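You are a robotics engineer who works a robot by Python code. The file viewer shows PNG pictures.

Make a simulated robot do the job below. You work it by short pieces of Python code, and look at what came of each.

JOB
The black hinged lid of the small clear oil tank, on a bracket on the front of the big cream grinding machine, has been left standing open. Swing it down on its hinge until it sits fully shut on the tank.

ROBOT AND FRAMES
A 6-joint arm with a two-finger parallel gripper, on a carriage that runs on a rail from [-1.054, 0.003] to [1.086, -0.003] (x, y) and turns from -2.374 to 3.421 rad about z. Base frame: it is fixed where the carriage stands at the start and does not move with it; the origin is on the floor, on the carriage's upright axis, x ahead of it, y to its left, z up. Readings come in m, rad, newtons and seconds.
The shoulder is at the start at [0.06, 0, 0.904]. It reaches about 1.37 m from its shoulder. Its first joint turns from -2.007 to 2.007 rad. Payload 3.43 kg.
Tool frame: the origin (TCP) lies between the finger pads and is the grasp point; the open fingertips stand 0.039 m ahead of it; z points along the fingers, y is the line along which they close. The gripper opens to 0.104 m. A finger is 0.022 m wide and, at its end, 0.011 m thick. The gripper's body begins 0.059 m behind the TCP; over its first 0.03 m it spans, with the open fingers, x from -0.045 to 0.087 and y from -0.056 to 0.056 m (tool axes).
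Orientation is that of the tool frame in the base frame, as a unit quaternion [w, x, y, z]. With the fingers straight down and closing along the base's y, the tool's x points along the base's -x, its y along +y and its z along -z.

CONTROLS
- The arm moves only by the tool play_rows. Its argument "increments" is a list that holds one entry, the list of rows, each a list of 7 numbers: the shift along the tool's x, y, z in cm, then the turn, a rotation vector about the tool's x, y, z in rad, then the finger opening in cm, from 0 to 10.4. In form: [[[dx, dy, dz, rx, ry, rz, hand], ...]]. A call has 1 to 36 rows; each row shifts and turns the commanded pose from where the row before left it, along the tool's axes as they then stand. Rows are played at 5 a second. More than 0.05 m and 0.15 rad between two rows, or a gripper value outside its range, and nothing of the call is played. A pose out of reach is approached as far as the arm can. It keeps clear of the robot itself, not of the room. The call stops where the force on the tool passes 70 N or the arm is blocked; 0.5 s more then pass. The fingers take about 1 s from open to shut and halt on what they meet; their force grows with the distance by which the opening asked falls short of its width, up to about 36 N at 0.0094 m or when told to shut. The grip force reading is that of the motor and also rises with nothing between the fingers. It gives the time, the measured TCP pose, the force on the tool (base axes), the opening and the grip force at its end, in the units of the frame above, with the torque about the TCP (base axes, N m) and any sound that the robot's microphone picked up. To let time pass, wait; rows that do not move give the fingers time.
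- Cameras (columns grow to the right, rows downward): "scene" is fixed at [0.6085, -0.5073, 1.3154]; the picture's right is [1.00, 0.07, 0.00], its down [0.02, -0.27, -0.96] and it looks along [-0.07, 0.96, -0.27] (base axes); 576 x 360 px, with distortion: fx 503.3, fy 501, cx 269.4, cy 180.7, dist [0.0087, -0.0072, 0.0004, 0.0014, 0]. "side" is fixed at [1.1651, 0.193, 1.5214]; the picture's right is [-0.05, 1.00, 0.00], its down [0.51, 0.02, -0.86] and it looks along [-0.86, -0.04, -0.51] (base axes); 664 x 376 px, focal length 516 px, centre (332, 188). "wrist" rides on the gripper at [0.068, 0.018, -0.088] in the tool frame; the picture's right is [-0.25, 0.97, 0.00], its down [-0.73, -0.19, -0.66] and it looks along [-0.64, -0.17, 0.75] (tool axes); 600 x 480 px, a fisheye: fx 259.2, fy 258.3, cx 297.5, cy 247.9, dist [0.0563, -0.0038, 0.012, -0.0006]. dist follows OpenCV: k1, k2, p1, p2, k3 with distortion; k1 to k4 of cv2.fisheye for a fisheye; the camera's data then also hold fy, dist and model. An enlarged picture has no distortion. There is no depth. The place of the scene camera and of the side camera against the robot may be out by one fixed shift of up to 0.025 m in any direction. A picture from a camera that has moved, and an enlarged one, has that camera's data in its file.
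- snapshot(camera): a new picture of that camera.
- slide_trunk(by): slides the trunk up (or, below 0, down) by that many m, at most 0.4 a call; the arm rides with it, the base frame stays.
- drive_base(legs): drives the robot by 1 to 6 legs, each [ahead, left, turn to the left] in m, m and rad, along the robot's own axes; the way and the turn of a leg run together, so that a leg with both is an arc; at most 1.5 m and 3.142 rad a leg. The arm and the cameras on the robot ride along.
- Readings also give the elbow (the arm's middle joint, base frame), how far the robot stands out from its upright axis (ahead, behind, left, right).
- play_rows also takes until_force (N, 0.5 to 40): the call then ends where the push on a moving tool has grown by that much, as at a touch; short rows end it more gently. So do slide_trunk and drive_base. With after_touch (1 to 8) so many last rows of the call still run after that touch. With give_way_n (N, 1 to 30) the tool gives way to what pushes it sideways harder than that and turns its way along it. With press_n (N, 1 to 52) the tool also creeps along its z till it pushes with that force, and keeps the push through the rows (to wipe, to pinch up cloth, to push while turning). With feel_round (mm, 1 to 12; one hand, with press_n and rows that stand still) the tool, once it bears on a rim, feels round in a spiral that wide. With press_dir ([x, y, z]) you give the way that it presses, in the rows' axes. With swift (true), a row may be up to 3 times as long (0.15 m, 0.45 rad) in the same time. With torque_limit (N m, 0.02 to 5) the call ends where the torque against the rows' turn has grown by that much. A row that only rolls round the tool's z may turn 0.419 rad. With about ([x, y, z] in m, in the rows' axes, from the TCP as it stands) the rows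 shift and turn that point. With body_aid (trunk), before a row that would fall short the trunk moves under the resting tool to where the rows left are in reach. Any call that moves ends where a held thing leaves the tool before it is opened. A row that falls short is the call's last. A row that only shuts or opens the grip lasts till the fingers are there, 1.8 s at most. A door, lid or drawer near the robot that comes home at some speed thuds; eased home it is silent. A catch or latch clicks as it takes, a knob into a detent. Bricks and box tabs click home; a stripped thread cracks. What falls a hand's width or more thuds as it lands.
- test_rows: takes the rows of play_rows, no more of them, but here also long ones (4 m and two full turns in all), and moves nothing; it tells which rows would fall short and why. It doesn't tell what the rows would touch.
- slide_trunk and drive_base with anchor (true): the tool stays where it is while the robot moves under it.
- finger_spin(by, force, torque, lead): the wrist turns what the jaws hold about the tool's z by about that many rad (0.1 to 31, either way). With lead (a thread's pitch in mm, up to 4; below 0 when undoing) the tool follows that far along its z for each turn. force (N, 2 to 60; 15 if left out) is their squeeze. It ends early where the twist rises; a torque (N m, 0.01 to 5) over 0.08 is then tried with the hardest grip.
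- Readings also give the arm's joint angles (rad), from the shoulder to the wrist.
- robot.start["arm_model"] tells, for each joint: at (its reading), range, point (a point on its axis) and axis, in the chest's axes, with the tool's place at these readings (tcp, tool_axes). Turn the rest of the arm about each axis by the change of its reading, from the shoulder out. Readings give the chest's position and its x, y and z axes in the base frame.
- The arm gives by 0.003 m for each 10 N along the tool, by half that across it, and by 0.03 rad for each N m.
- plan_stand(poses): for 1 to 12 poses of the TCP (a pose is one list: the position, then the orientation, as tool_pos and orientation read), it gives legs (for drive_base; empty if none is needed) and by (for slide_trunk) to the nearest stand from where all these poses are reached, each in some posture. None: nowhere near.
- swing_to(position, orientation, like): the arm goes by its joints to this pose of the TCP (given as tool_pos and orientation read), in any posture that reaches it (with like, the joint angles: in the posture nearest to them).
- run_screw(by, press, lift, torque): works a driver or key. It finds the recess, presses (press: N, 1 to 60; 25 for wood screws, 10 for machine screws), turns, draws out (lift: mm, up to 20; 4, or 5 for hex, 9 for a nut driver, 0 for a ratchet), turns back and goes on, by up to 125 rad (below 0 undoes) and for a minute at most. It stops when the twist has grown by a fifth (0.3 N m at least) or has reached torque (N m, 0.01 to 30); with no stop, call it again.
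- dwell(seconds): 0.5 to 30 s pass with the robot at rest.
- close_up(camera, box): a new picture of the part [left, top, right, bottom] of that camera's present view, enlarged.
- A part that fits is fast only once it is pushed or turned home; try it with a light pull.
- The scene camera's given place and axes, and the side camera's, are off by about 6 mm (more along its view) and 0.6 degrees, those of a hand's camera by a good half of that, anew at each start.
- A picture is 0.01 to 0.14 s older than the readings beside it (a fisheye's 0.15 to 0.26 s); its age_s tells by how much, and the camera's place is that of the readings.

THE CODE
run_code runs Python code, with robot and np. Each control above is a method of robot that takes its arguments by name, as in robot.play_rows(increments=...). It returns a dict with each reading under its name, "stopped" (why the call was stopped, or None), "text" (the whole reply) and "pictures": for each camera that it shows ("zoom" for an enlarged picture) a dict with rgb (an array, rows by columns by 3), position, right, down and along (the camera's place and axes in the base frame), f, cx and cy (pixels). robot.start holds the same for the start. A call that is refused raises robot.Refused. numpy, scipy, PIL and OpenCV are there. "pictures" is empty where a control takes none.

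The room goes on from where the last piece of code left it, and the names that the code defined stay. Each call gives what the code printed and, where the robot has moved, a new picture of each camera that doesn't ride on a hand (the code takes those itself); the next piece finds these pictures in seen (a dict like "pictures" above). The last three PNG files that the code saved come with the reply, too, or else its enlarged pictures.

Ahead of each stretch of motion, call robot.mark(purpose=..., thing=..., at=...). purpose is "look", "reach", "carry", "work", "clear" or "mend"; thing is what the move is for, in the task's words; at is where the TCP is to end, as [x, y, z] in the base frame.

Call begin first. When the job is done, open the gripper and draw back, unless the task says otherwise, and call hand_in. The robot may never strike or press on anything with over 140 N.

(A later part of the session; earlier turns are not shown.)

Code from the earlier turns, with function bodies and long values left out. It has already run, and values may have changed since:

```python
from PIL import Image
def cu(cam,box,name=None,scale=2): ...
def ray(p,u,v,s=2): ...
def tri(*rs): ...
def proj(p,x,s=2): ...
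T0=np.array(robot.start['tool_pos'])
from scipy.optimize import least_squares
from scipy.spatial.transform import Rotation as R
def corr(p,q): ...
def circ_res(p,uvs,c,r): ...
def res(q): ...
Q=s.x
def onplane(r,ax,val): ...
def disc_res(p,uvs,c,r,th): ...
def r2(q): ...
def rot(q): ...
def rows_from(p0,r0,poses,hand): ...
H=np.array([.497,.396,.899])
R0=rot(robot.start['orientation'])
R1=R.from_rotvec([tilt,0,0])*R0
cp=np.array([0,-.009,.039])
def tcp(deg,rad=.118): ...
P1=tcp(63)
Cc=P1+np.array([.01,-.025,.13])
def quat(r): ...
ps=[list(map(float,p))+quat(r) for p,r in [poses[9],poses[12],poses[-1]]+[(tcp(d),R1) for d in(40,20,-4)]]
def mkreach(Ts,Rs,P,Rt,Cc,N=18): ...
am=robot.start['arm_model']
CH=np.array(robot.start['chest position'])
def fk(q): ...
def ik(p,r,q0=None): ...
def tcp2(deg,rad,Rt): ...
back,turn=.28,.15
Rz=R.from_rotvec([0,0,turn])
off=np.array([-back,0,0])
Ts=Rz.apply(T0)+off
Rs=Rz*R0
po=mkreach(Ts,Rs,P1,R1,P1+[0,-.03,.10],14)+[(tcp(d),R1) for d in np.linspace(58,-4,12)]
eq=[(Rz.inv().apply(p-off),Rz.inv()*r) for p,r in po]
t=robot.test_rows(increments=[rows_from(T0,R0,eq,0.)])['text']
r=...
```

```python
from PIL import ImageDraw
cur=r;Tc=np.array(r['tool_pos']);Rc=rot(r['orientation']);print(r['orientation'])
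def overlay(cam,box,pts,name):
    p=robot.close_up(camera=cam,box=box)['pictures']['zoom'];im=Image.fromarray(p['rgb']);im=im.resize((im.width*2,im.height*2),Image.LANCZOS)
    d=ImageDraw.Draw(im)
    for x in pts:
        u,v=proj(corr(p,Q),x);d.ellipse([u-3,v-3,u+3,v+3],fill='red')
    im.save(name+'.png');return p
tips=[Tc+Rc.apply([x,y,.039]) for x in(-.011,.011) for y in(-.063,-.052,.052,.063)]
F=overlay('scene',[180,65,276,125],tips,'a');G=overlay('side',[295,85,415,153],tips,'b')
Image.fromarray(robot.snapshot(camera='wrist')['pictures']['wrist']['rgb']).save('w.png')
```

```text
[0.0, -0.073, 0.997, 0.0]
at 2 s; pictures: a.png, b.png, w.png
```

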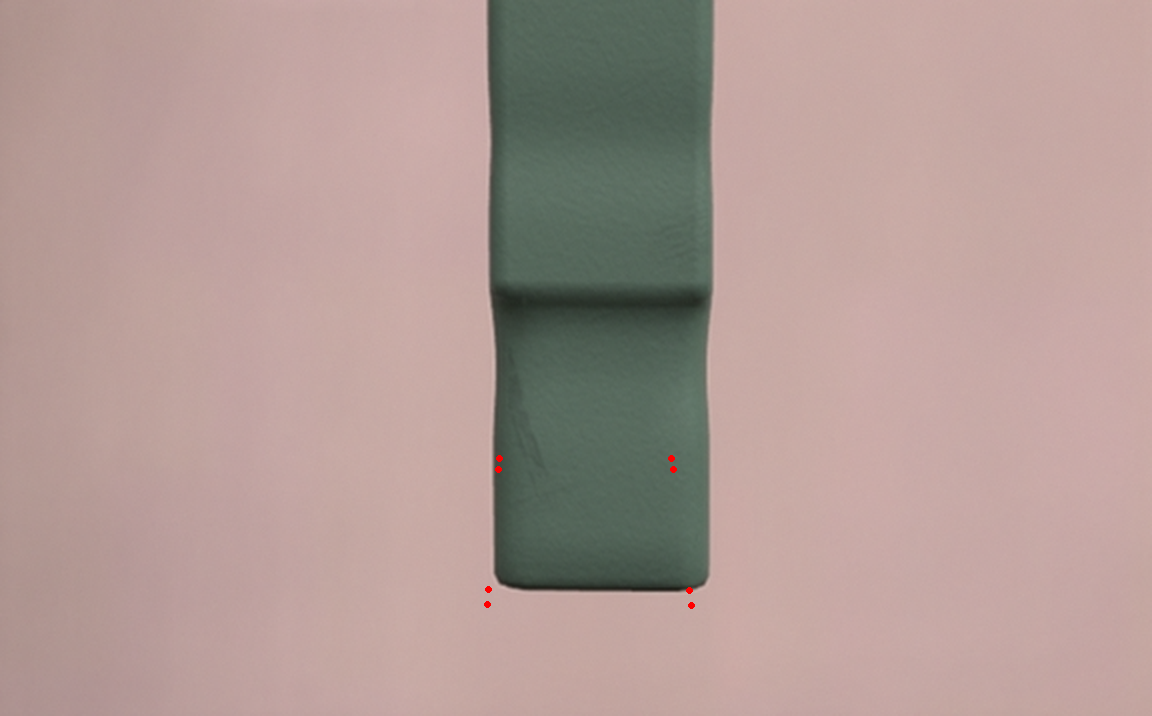

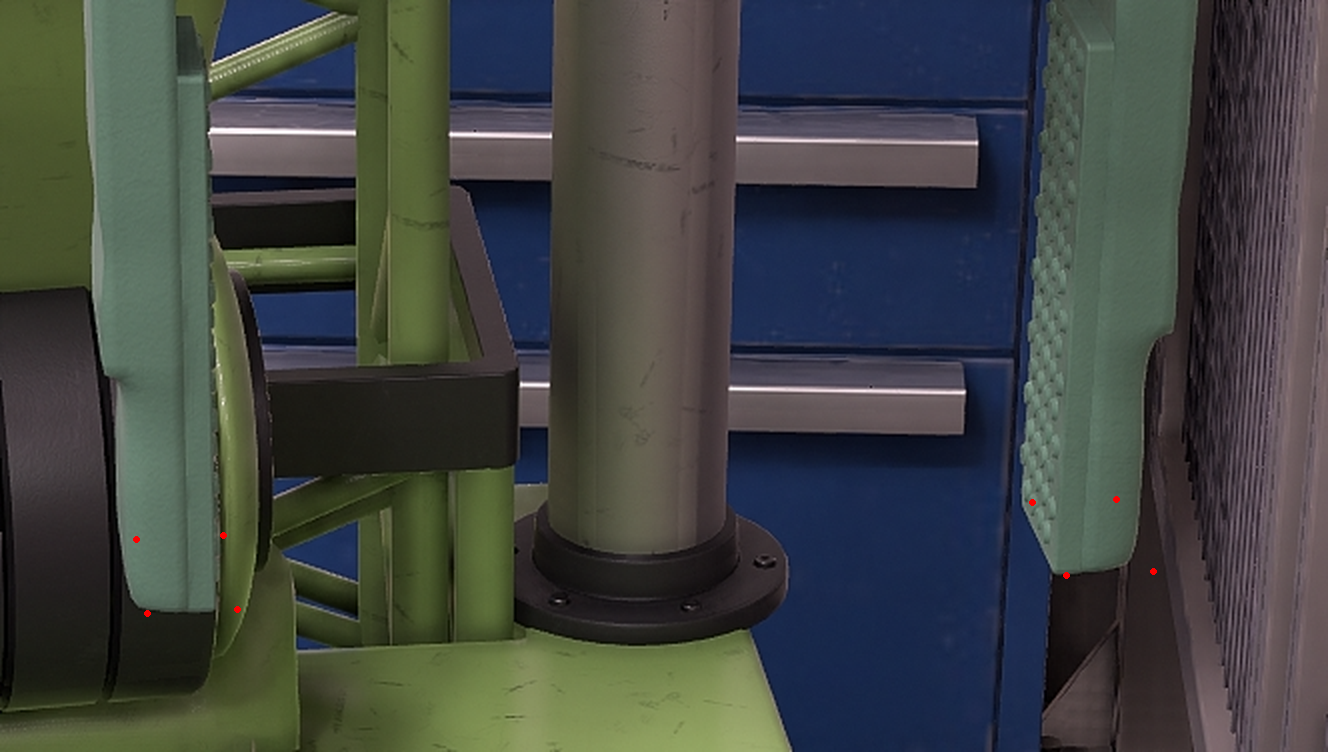

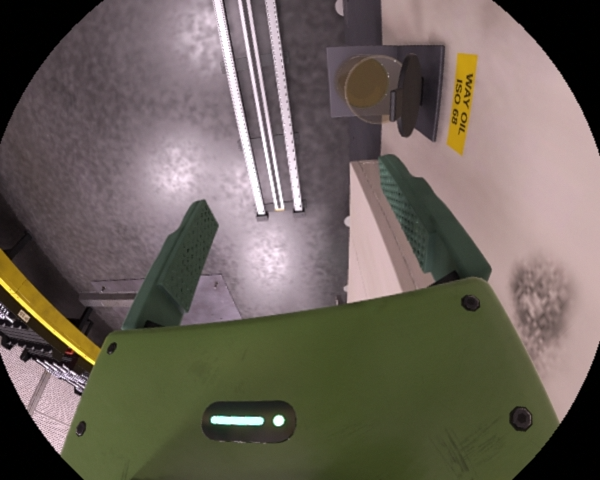

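```python
H=np.array([.496,.398,.898]);P1=tcp(61)
po=mkreach(Tc,Rc,P1,R1,P1+[0,-.02,.11],14)
rows=rows_from(Tc,Rc,po,0.)
t=robot.test_rows(increments=[rows+rows_from(P1,R1,[(tcp(d),R1) for d in np.linspace(56,-4,12)],0.)])['text'];print(t)
if t.startswith('every row'):
    robot.mark(purpose='reach',thing='black hinged lid of the oil tank',at=[float(x) for x in P1])
    r=robot.play_rows(increments=[rows]);print(r['text'],P1,quat(R1))
    Tc=np.array(r['tool_pos']);Rc=rot(r['orientation'])
    tips=[Tc+Rc.apply([x,y,.039]) for x in(-.011,.011) for y in(-.011,.011)]
    overlay('scene',[160,150,320,300],tips,'a');overlay('side',[370,200,510,340],tips,'b')
    Image.fromarray(robot.snapshot(camera='wrist')['pictures']['wrist']['rgb']).save('w.png')
```

```text
every row is in reach
time_s: 5.3
tool_pos: [0.4944, 0.3393, 1.0415]
orientation: [0.0, 0.001, 0.985, 0.172]
contact_force: [0.1, -0.5, 0.5]
moment: [0.01, 0.06, 0.01]
grip_width: 0.0
gripper_force: 34.1
joint angles: [-0.199, 0.494, 0.0, 1.737, 0.445, 0.84, 0.058]
elbow: [0.129, 0.1321, 1.4917]
joints allow a turn about the tool's z of: [2.967, -2.967]
trunk travel left (down, up): [-0.519, 0.471]
robot x, y, heading: [-0.2819, -0.0003, 0.148]
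stands out: [1.598, 1.014, 0.389, 0.367]
chest position: [-0.2783, 0.0002, 0.9041]
chest axes: [[0.9895, 0.1443, -0.0002], [-0.1443, 0.9895, 0.0], [0.0001, 0.0001, 1.0]] [0.496  0.3385 1.0424] [0.0, 0.0, 0.9848077530122081, 0.17364817766693036]
at 5 s; pictures: scene, side, a.png, b.png, w.png
```

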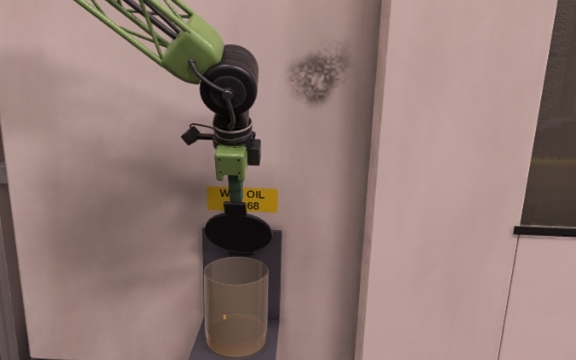

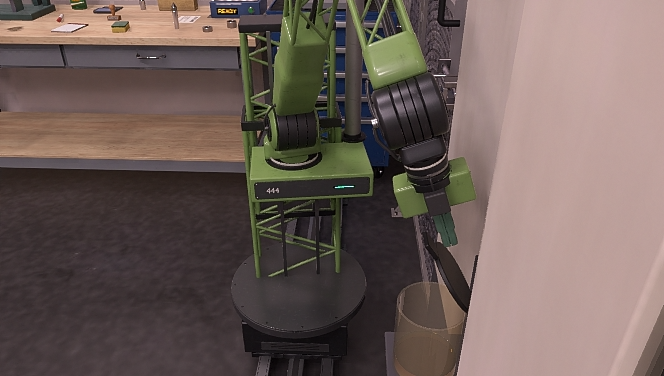

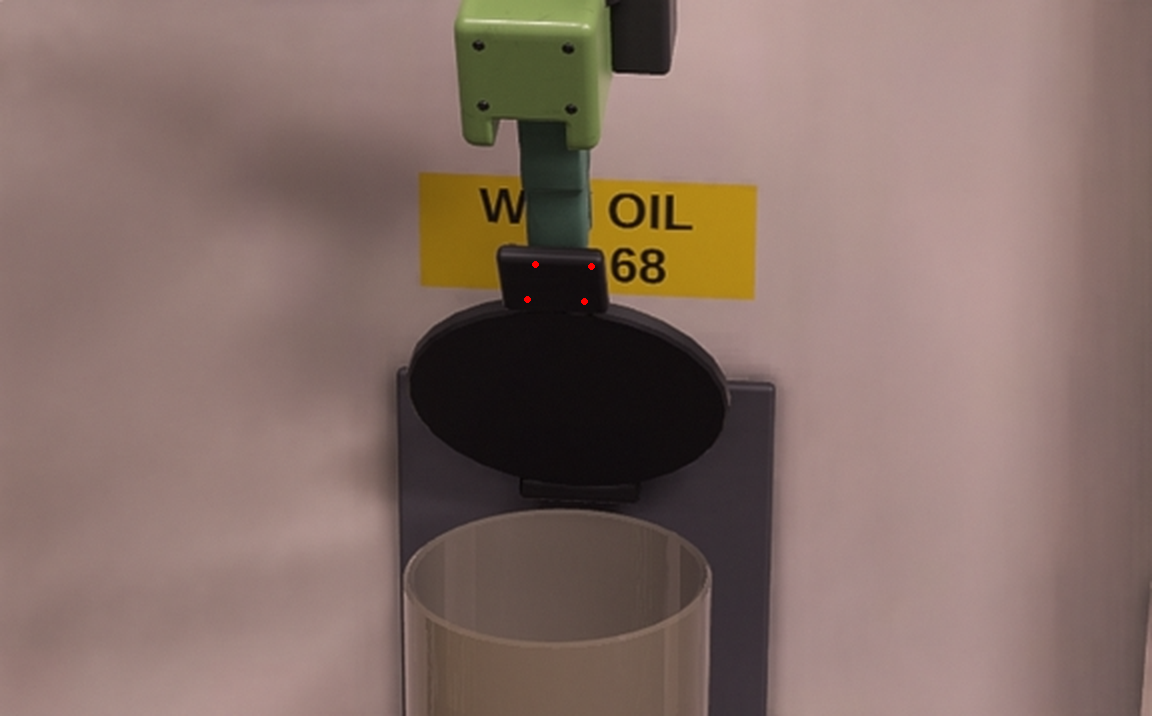

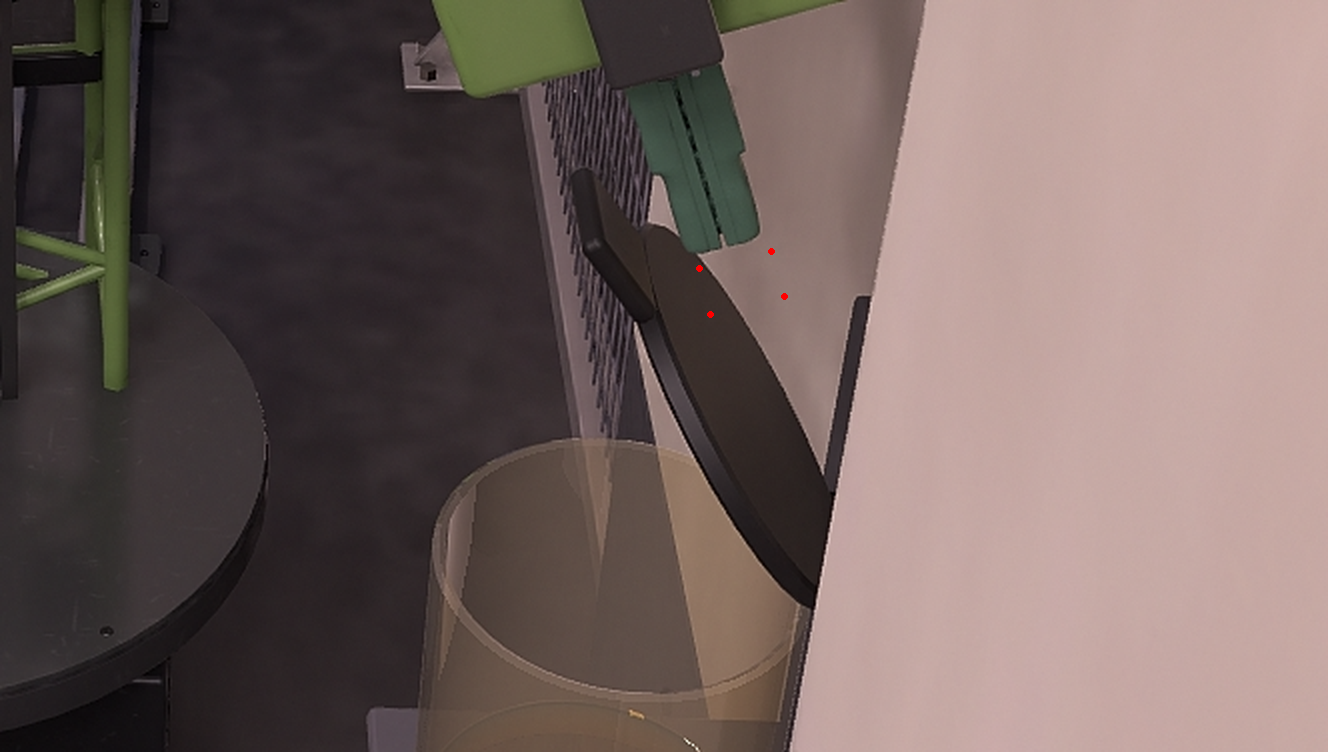

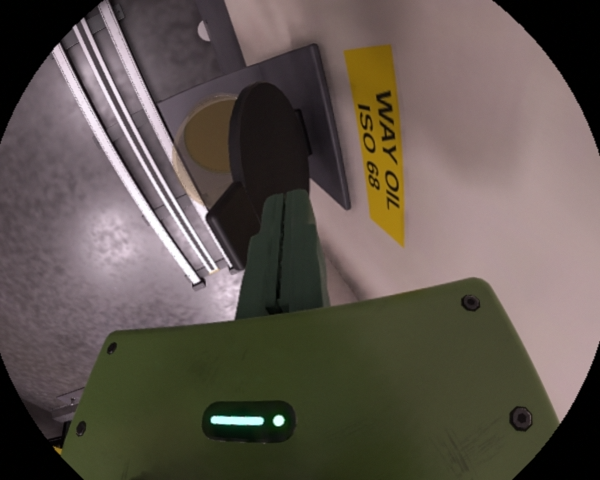

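```python
p=corr(robot.close_up(camera='side',box=[370,200,510,340])['pictures']['zoom'],Q)
for L in(.012,.016,.02,.024):print(L,proj(p,Tc+Rc.apply([.011,0,L])))
L=min(np.arange(.005,.04,.0005),key=lambda L:abs(proj(p,Tc+Rc.apply([.011,0,L]))[1]-247));print('L',L)
cp=np.array([0,-.009,L])
po=[(tcp(d,.118+(.012 if i==0 else .005 if i==1 else 0)),R1) for i,d in enumerate(list(np.linspace(60,6,13))+[4,2.5,1,0,-1,-2,-3,-4,-5])]
rows=rows_from(P1,R1,po,0.)
robot.mark(purpose='work',thing='black hinged lid of the oil tank',at=[float(x) for x in tcp(0)])
r=robot.play_rows(increments=[rows],until_force=8);print(r['text'],tcp(0))
Tc=np.array(r['tool_pos']);Rc=rot(r['orientation'])
overlay('scene',[185,235,285,305],[],'a');overlay('side',[365,260,485,345],[],'b')
Image.fromarray(robot.snapshot(camera='wrist')['pictures']['wrist']['rgb']).save('w.png')
```

```text
0.012 [714.9965 190.6611]
0.016 [718.0834 201.0733]
0.02 [721.1564 211.4387]
0.024 [724.2157 221.7576]
L 0.033999999999999975
time_s: 12.4
tool_pos: [0.4966, 0.2784, 0.9245]
orientation: [0.0, 0.002, 0.985, 0.172]
contact_force: [0.0, -1.4, 0.9]
moment: [0.06, 0.03, 0.01]
grip_width: 0.0
gripper_force: 33.8
joint angles: [-0.122, 0.579, 0.0, 1.883, 0.564, 0.663, -0.176]
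elbow: [0.1789, 0.119, 1.4565]
joints allow a turn about the tool's z of: [3.142, -2.793]
trunk travel left (down, up): [-0.519, 0.471]
robot x, y, heading: [-0.2819, -0.0003, 0.148]
stands out: [1.598, 1.014, 0.389, 0.367]
chest position: [-0.2783, 0.0001, 0.9041]
chest axes: [[0.9895, 0.1443, -0.0001], [-0.1443, 0.9895, 0.0], [0.0001, 0.0, 1.0]] [0.496  0.2768 0.936 ]
at 12 s; pictures: scene, side, a.png, b.png, w.png
```

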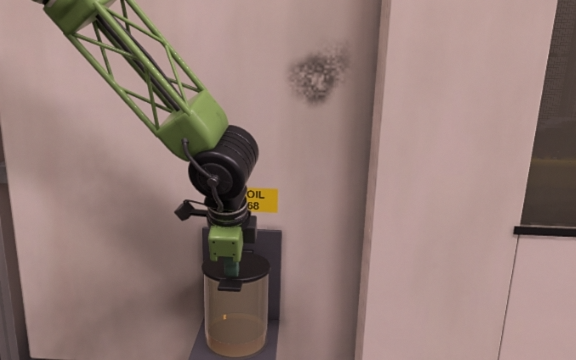

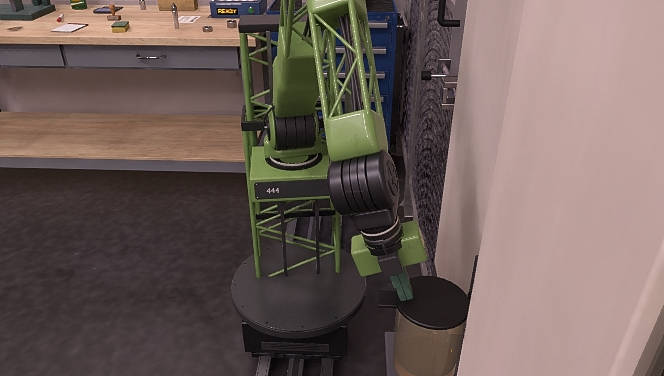

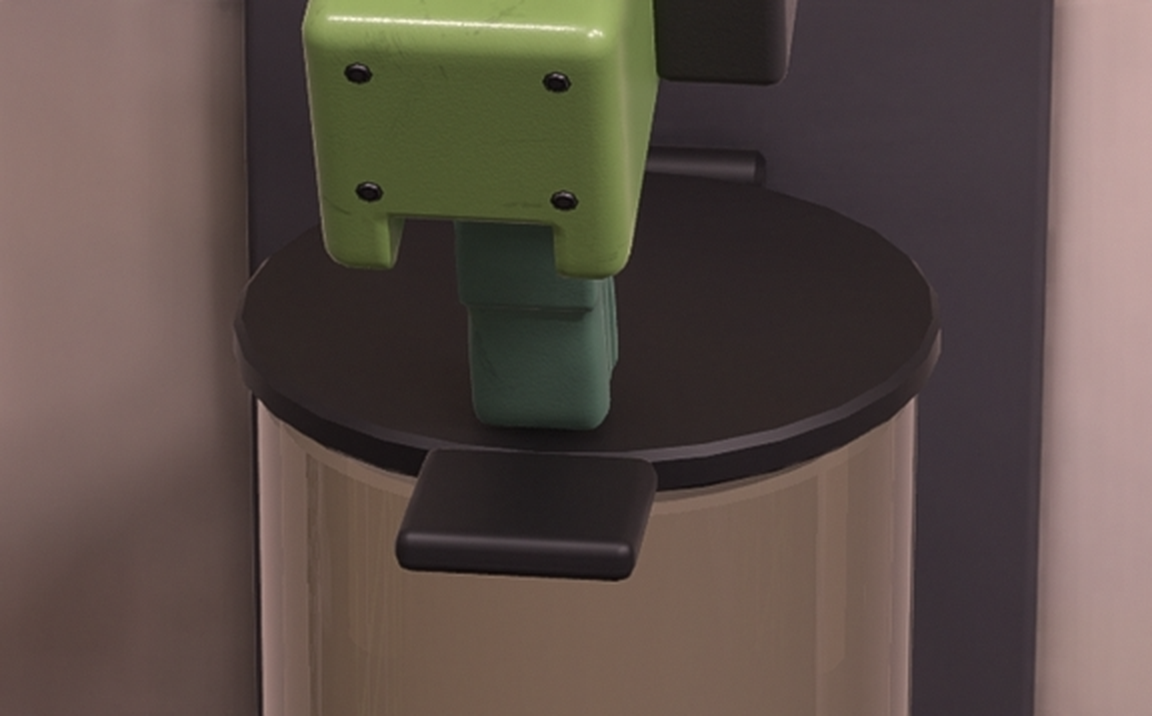

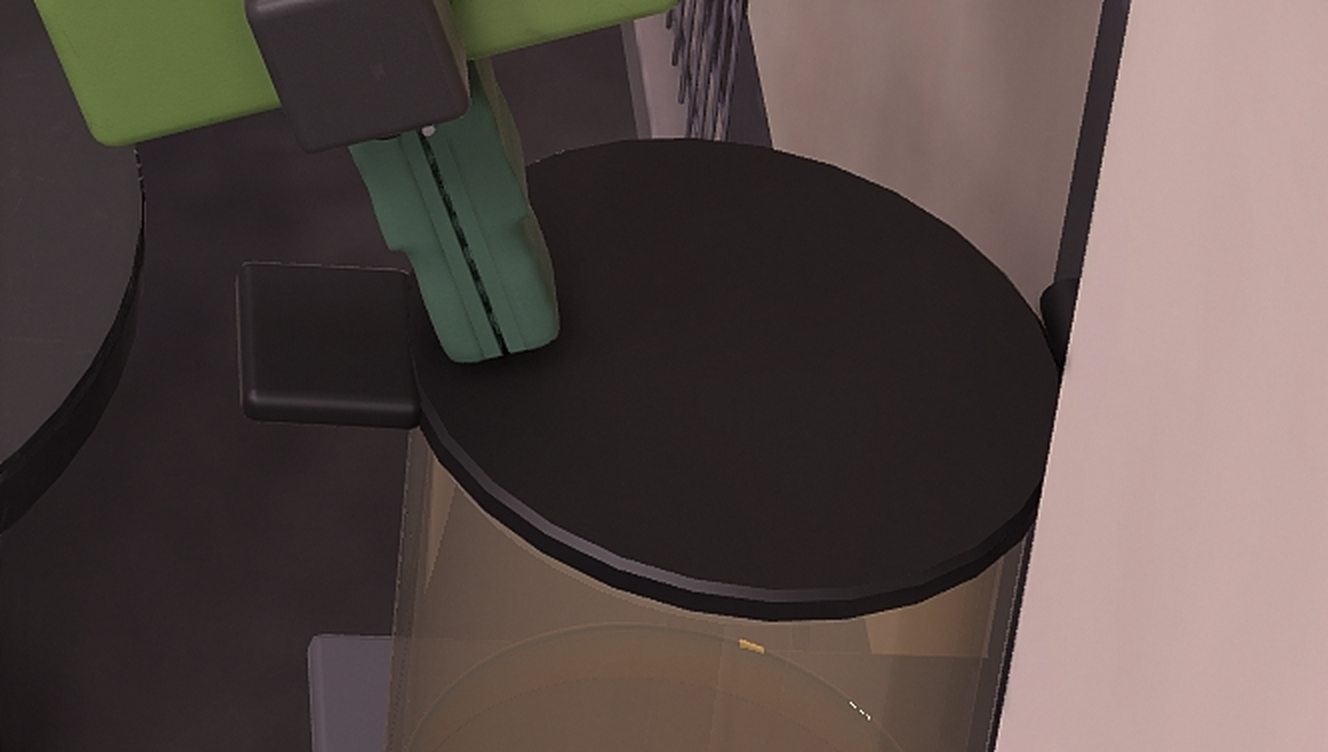

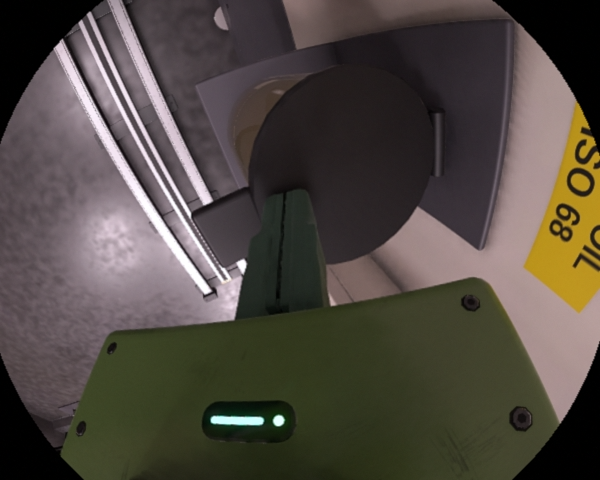

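```python
po=[(Tc+[0,0,-.0012*(i+1)],Rc) for i in range(12)]
robot.mark(purpose='work',thing='black hinged lid of the oil tank',at=[float(x) for x in Tc+[0,0,-.006]])
r=robot.play_rows(increments=[rows_from(Tc,Rc,po,0.)],until_force=8);print(r['text'],r['stopped'])
Tc=np.array(r['tool_pos']);Rc=rot(r['orientation'])
A2=overlay('scene',[185,235,285,305],[],'a');B2=overlay('side',[365,260,485,345],[],'b')
```

```text
time_s: 14.3
tool_pos: [0.4954, 0.2763, 0.9217]
orientation: [-0.001, 0.002, 0.985, 0.172]
contact_force: [-1.1, -0.2, 1.6]
moment: [-0.01, -0.01, -0.01]
grip_width: 0.0
gripper_force: 34.4
joint angles: [-0.12, 0.583, 0.0, 1.883, 0.565, 0.661, -0.18]
elbow: [0.1843, 0.1173, 1.4563]
joints allow a turn about the tool's z of: [3.142, -2.793]
trunk travel left (down, up): [-0.519, 0.471]
robot x, y, heading: [-0.2819, -0.0003, 0.148]
stands out: [1.598, 1.014, 0.389, 0.367]
chest position: [-0.2791, 0.0005, 0.9032]
chest axes: [[0.9895, 0.1442, 0.0001], [-0.1442, 0.9895, 0.0], [-0.0001, 0.0, 1.0]]
stopped in row 7: the force on the tool changed by as much as was asked; the commanded pose now lies on the row's line, as far along as the tool got stopped in row 7: the force on the tool changed by as much as was asked; the commanded pose now lies on the row's line, as far along as the tool got
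at 14 s; pictures: scene, side, a.png, b.png
```

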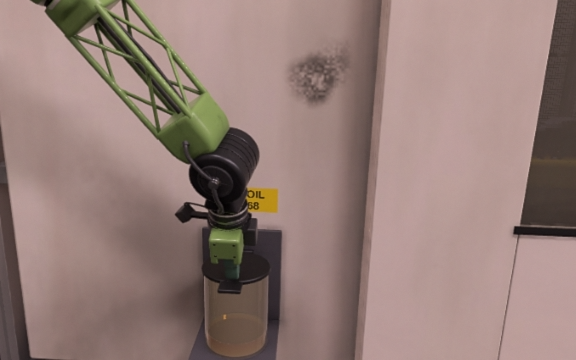

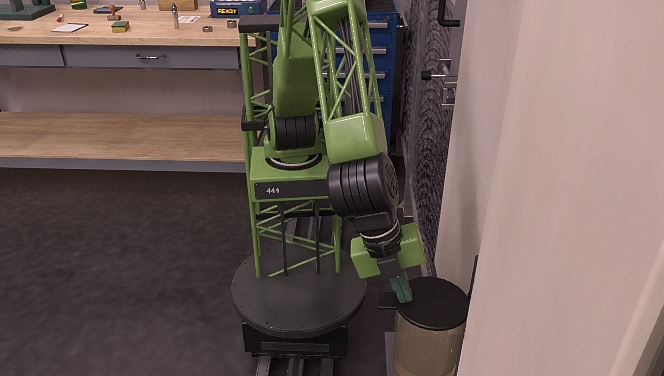

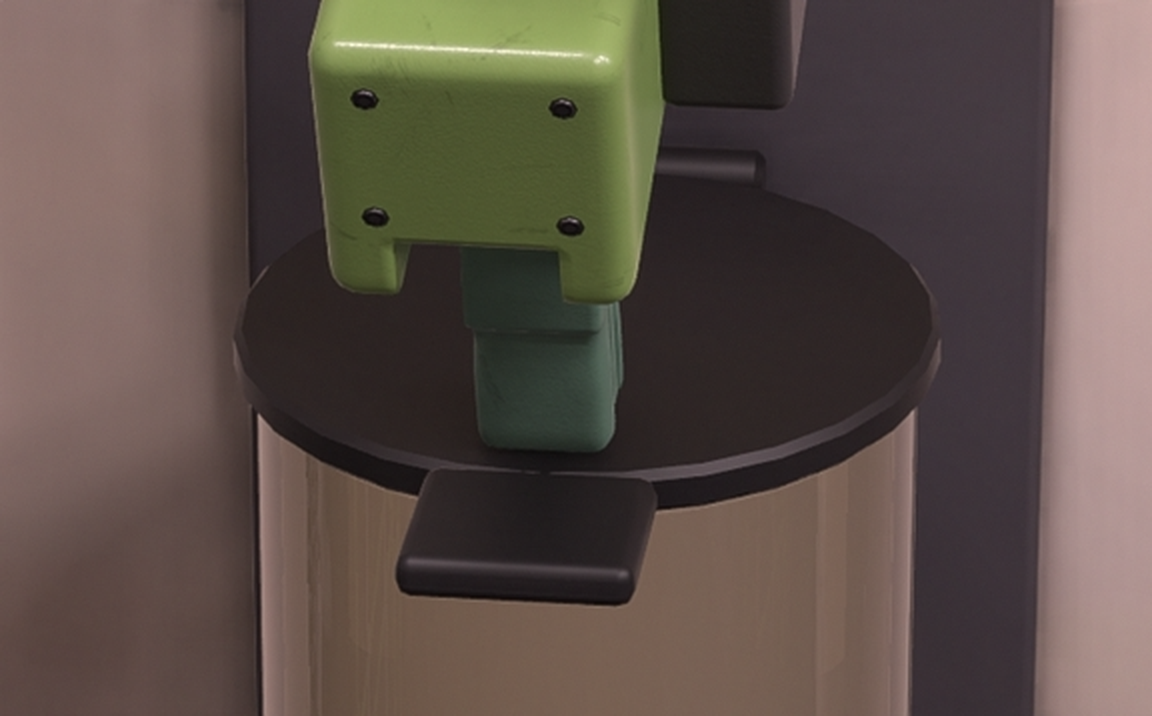

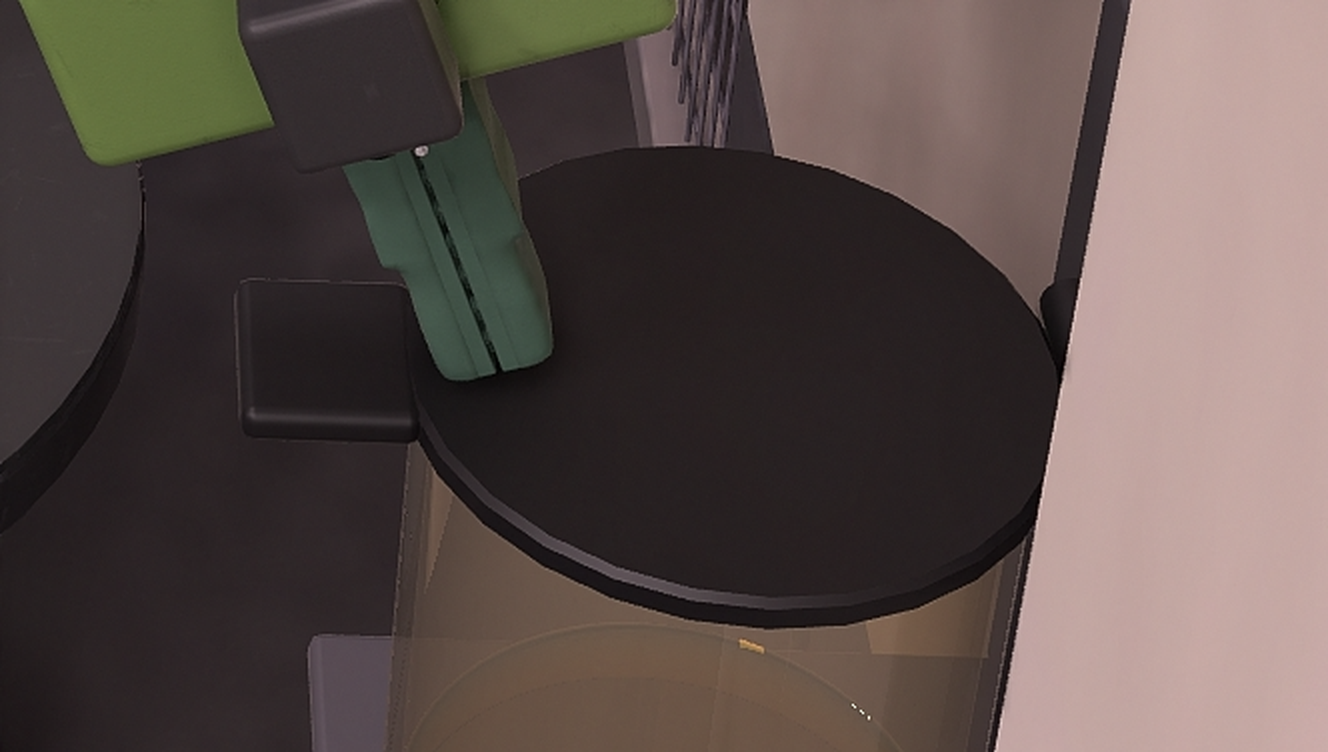

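```python
a2,b2=corr(A2,Q),corr(B2,Q)
print('tab tip',tri(ray(a2,402,577),ray(b2,240,290)),tri(ray(a2,630,586),ray(b2,248,422)))
underA=[(262,415),(330,465),(415,494),(660,508),(760,491),(850,457),(915,408)]
topA=[(270,267),(322,230),(770,190),(850,225),(910,269)]
underB=[(440,480),(490,530),(620,602),(770,628),(915,608),(1000,560)]
topB=[(560,162),(690,146),(830,170),(950,230),(1005,274)]
def r3(q):
    c=q[:3];n=np.array([0,np.sin(q[4]),np.cos(q[4])])*.003
    return disc_res(a2,underA,c-n,q[3],q[4])+disc_res(a2,topA,c+n,q[3],q[4])+disc_res(b2,underB,c-n,q[3],q[4])+disc_res(b2,topB,c+n,q[3],q[4])
s3=least_squares(r3,[.496,.328,.897,.062,0.01],x_scale=.01);print(s3.x,np.degrees(s3.x[4]),s3.fun.round(1),'rim',Q[15:])
```

```text
tab tip (array([0.4777, 0.2342, 0.8994]), [0.0003, 0.0003]) (array([0.5152, 0.2344, 0.8997]), [0.0005, 0.0005])
[ 0.4965  0.3273  0.8993  0.063  -0.0042] -0.23797805011751427 [ 2.7  1.4  1.2  0.2 -1.3 -1.5 -1.8  0.7  0.1 -2.5  3.5  4.2 -1.  -0.2
 -0.8  0.8 -0.3  0.  -1.1 -1.2 -1.2 -0.1 -2.7] rim [0.4962 0.3277 0.8936 0.0595]
at 14 s; pictures: none, as the robot has not moved
```

```python
Pe=Tc+np.array([0,-.11,.16])
po=mkreach(Tc,Rc,Pe,Rc,Tc+[0,-.015,.10],10)
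hand=[0. if p[2]-Tc[2]<.06 else 10.4 for p,_ in po]
rows=rows_from(Tc,Rc,po,hand)
t=robot.test_rows(increments=[rows])['text'];print(t,hand)
if t.startswith('every row'):
    robot.mark(purpose='clear',thing='black hinged lid of the oil tank',at=[float(x) for x in Pe])
    r=robot.play_rows(increments=[rows]);print(r['text'])
    overlay('scene',[185,235,285,305],[],'a');overlay('side',[365,260,485,345],[],'b')
```

```text
every row is in reach [0.0, 0.0, 0.0, 10.4, 10.4, 10.4, 10.4, 10.4, 10.4, 10.4]
time_s: 16.8
tool_pos: [0.4964, 0.1656, 1.0821]
orientation: [0.002, 0.002, 0.985, 0.174]
contact_force: [0.2, -0.4, -0.2]
moment: [0.0, -0.01, 0.0]
grip_width: 0.1041
gripper_force: 0.0
joint angles: [0.03, 0.415, 0.0, 1.784, 0.433, 0.941, -0.14]
elbow: [0.0995, 0.0471, 1.5156]
joints allow a turn about the tool's z of: [3.142, -2.793]
trunk travel left (down, up): [-0.519, 0.471]
robot x, y, heading: [-0.2819, -0.0003, 0.148]
stands out: [1.598, 1.014, 0.389, 0.367]
chest position: [-0.279, 0.0005, 0.9033]
chest axes: [[0.9895, 0.1443, 0.0], [-0.1443, 0.9895, 0.0001], [0.0, -0.0001, 1.0]]
at 17 s; pictures: scene, side, a.png, b.png
```

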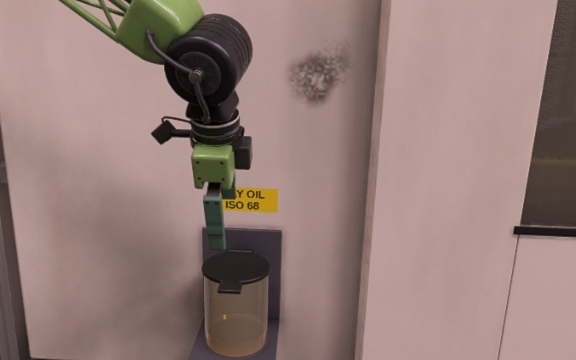

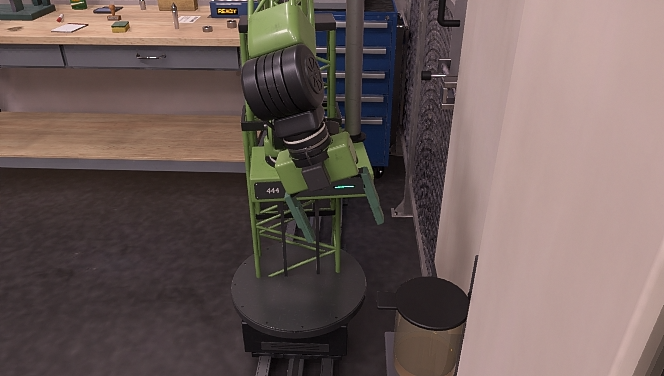

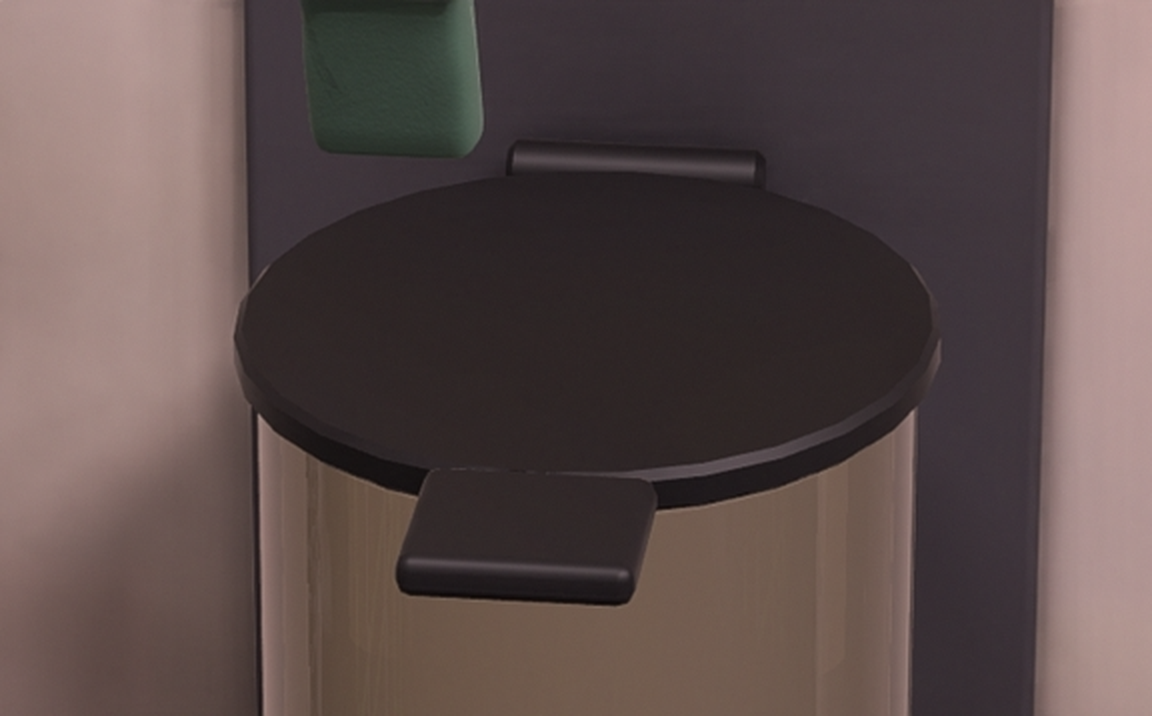

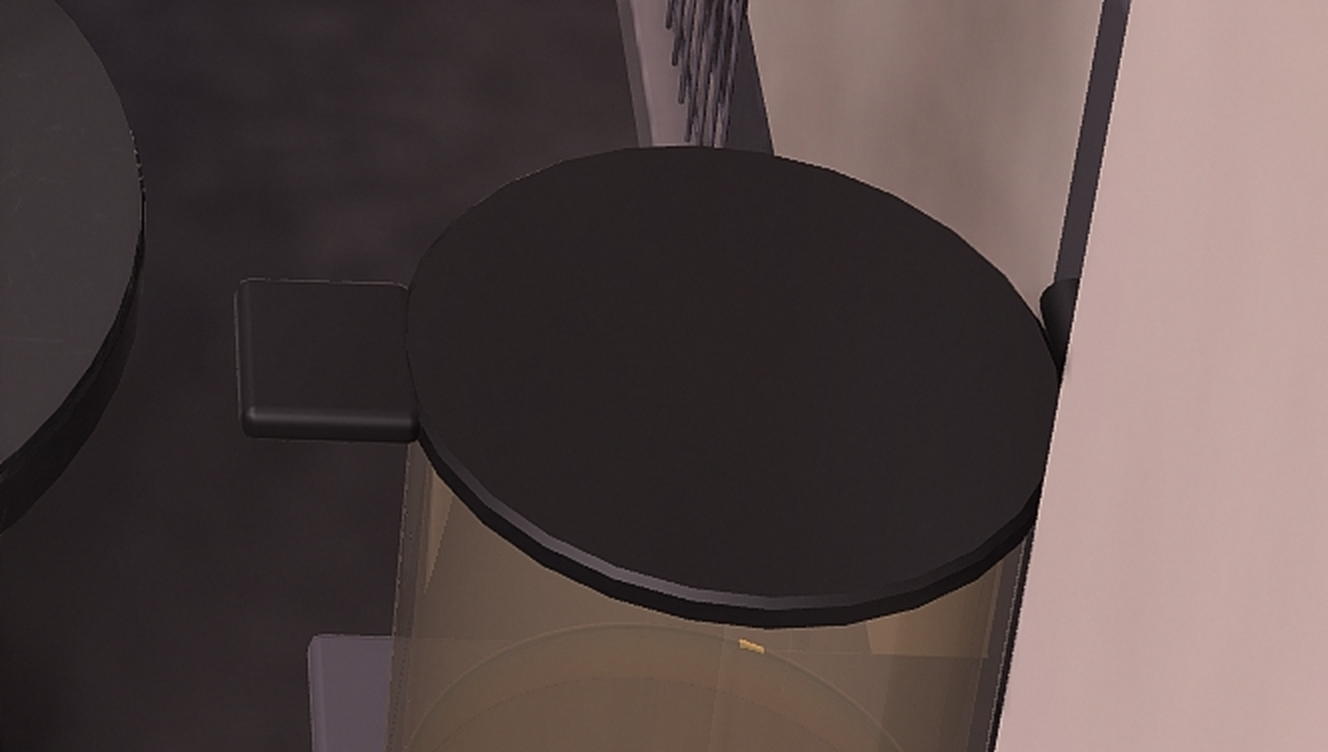

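Request:
hand_in()

```text
Handed in.
```

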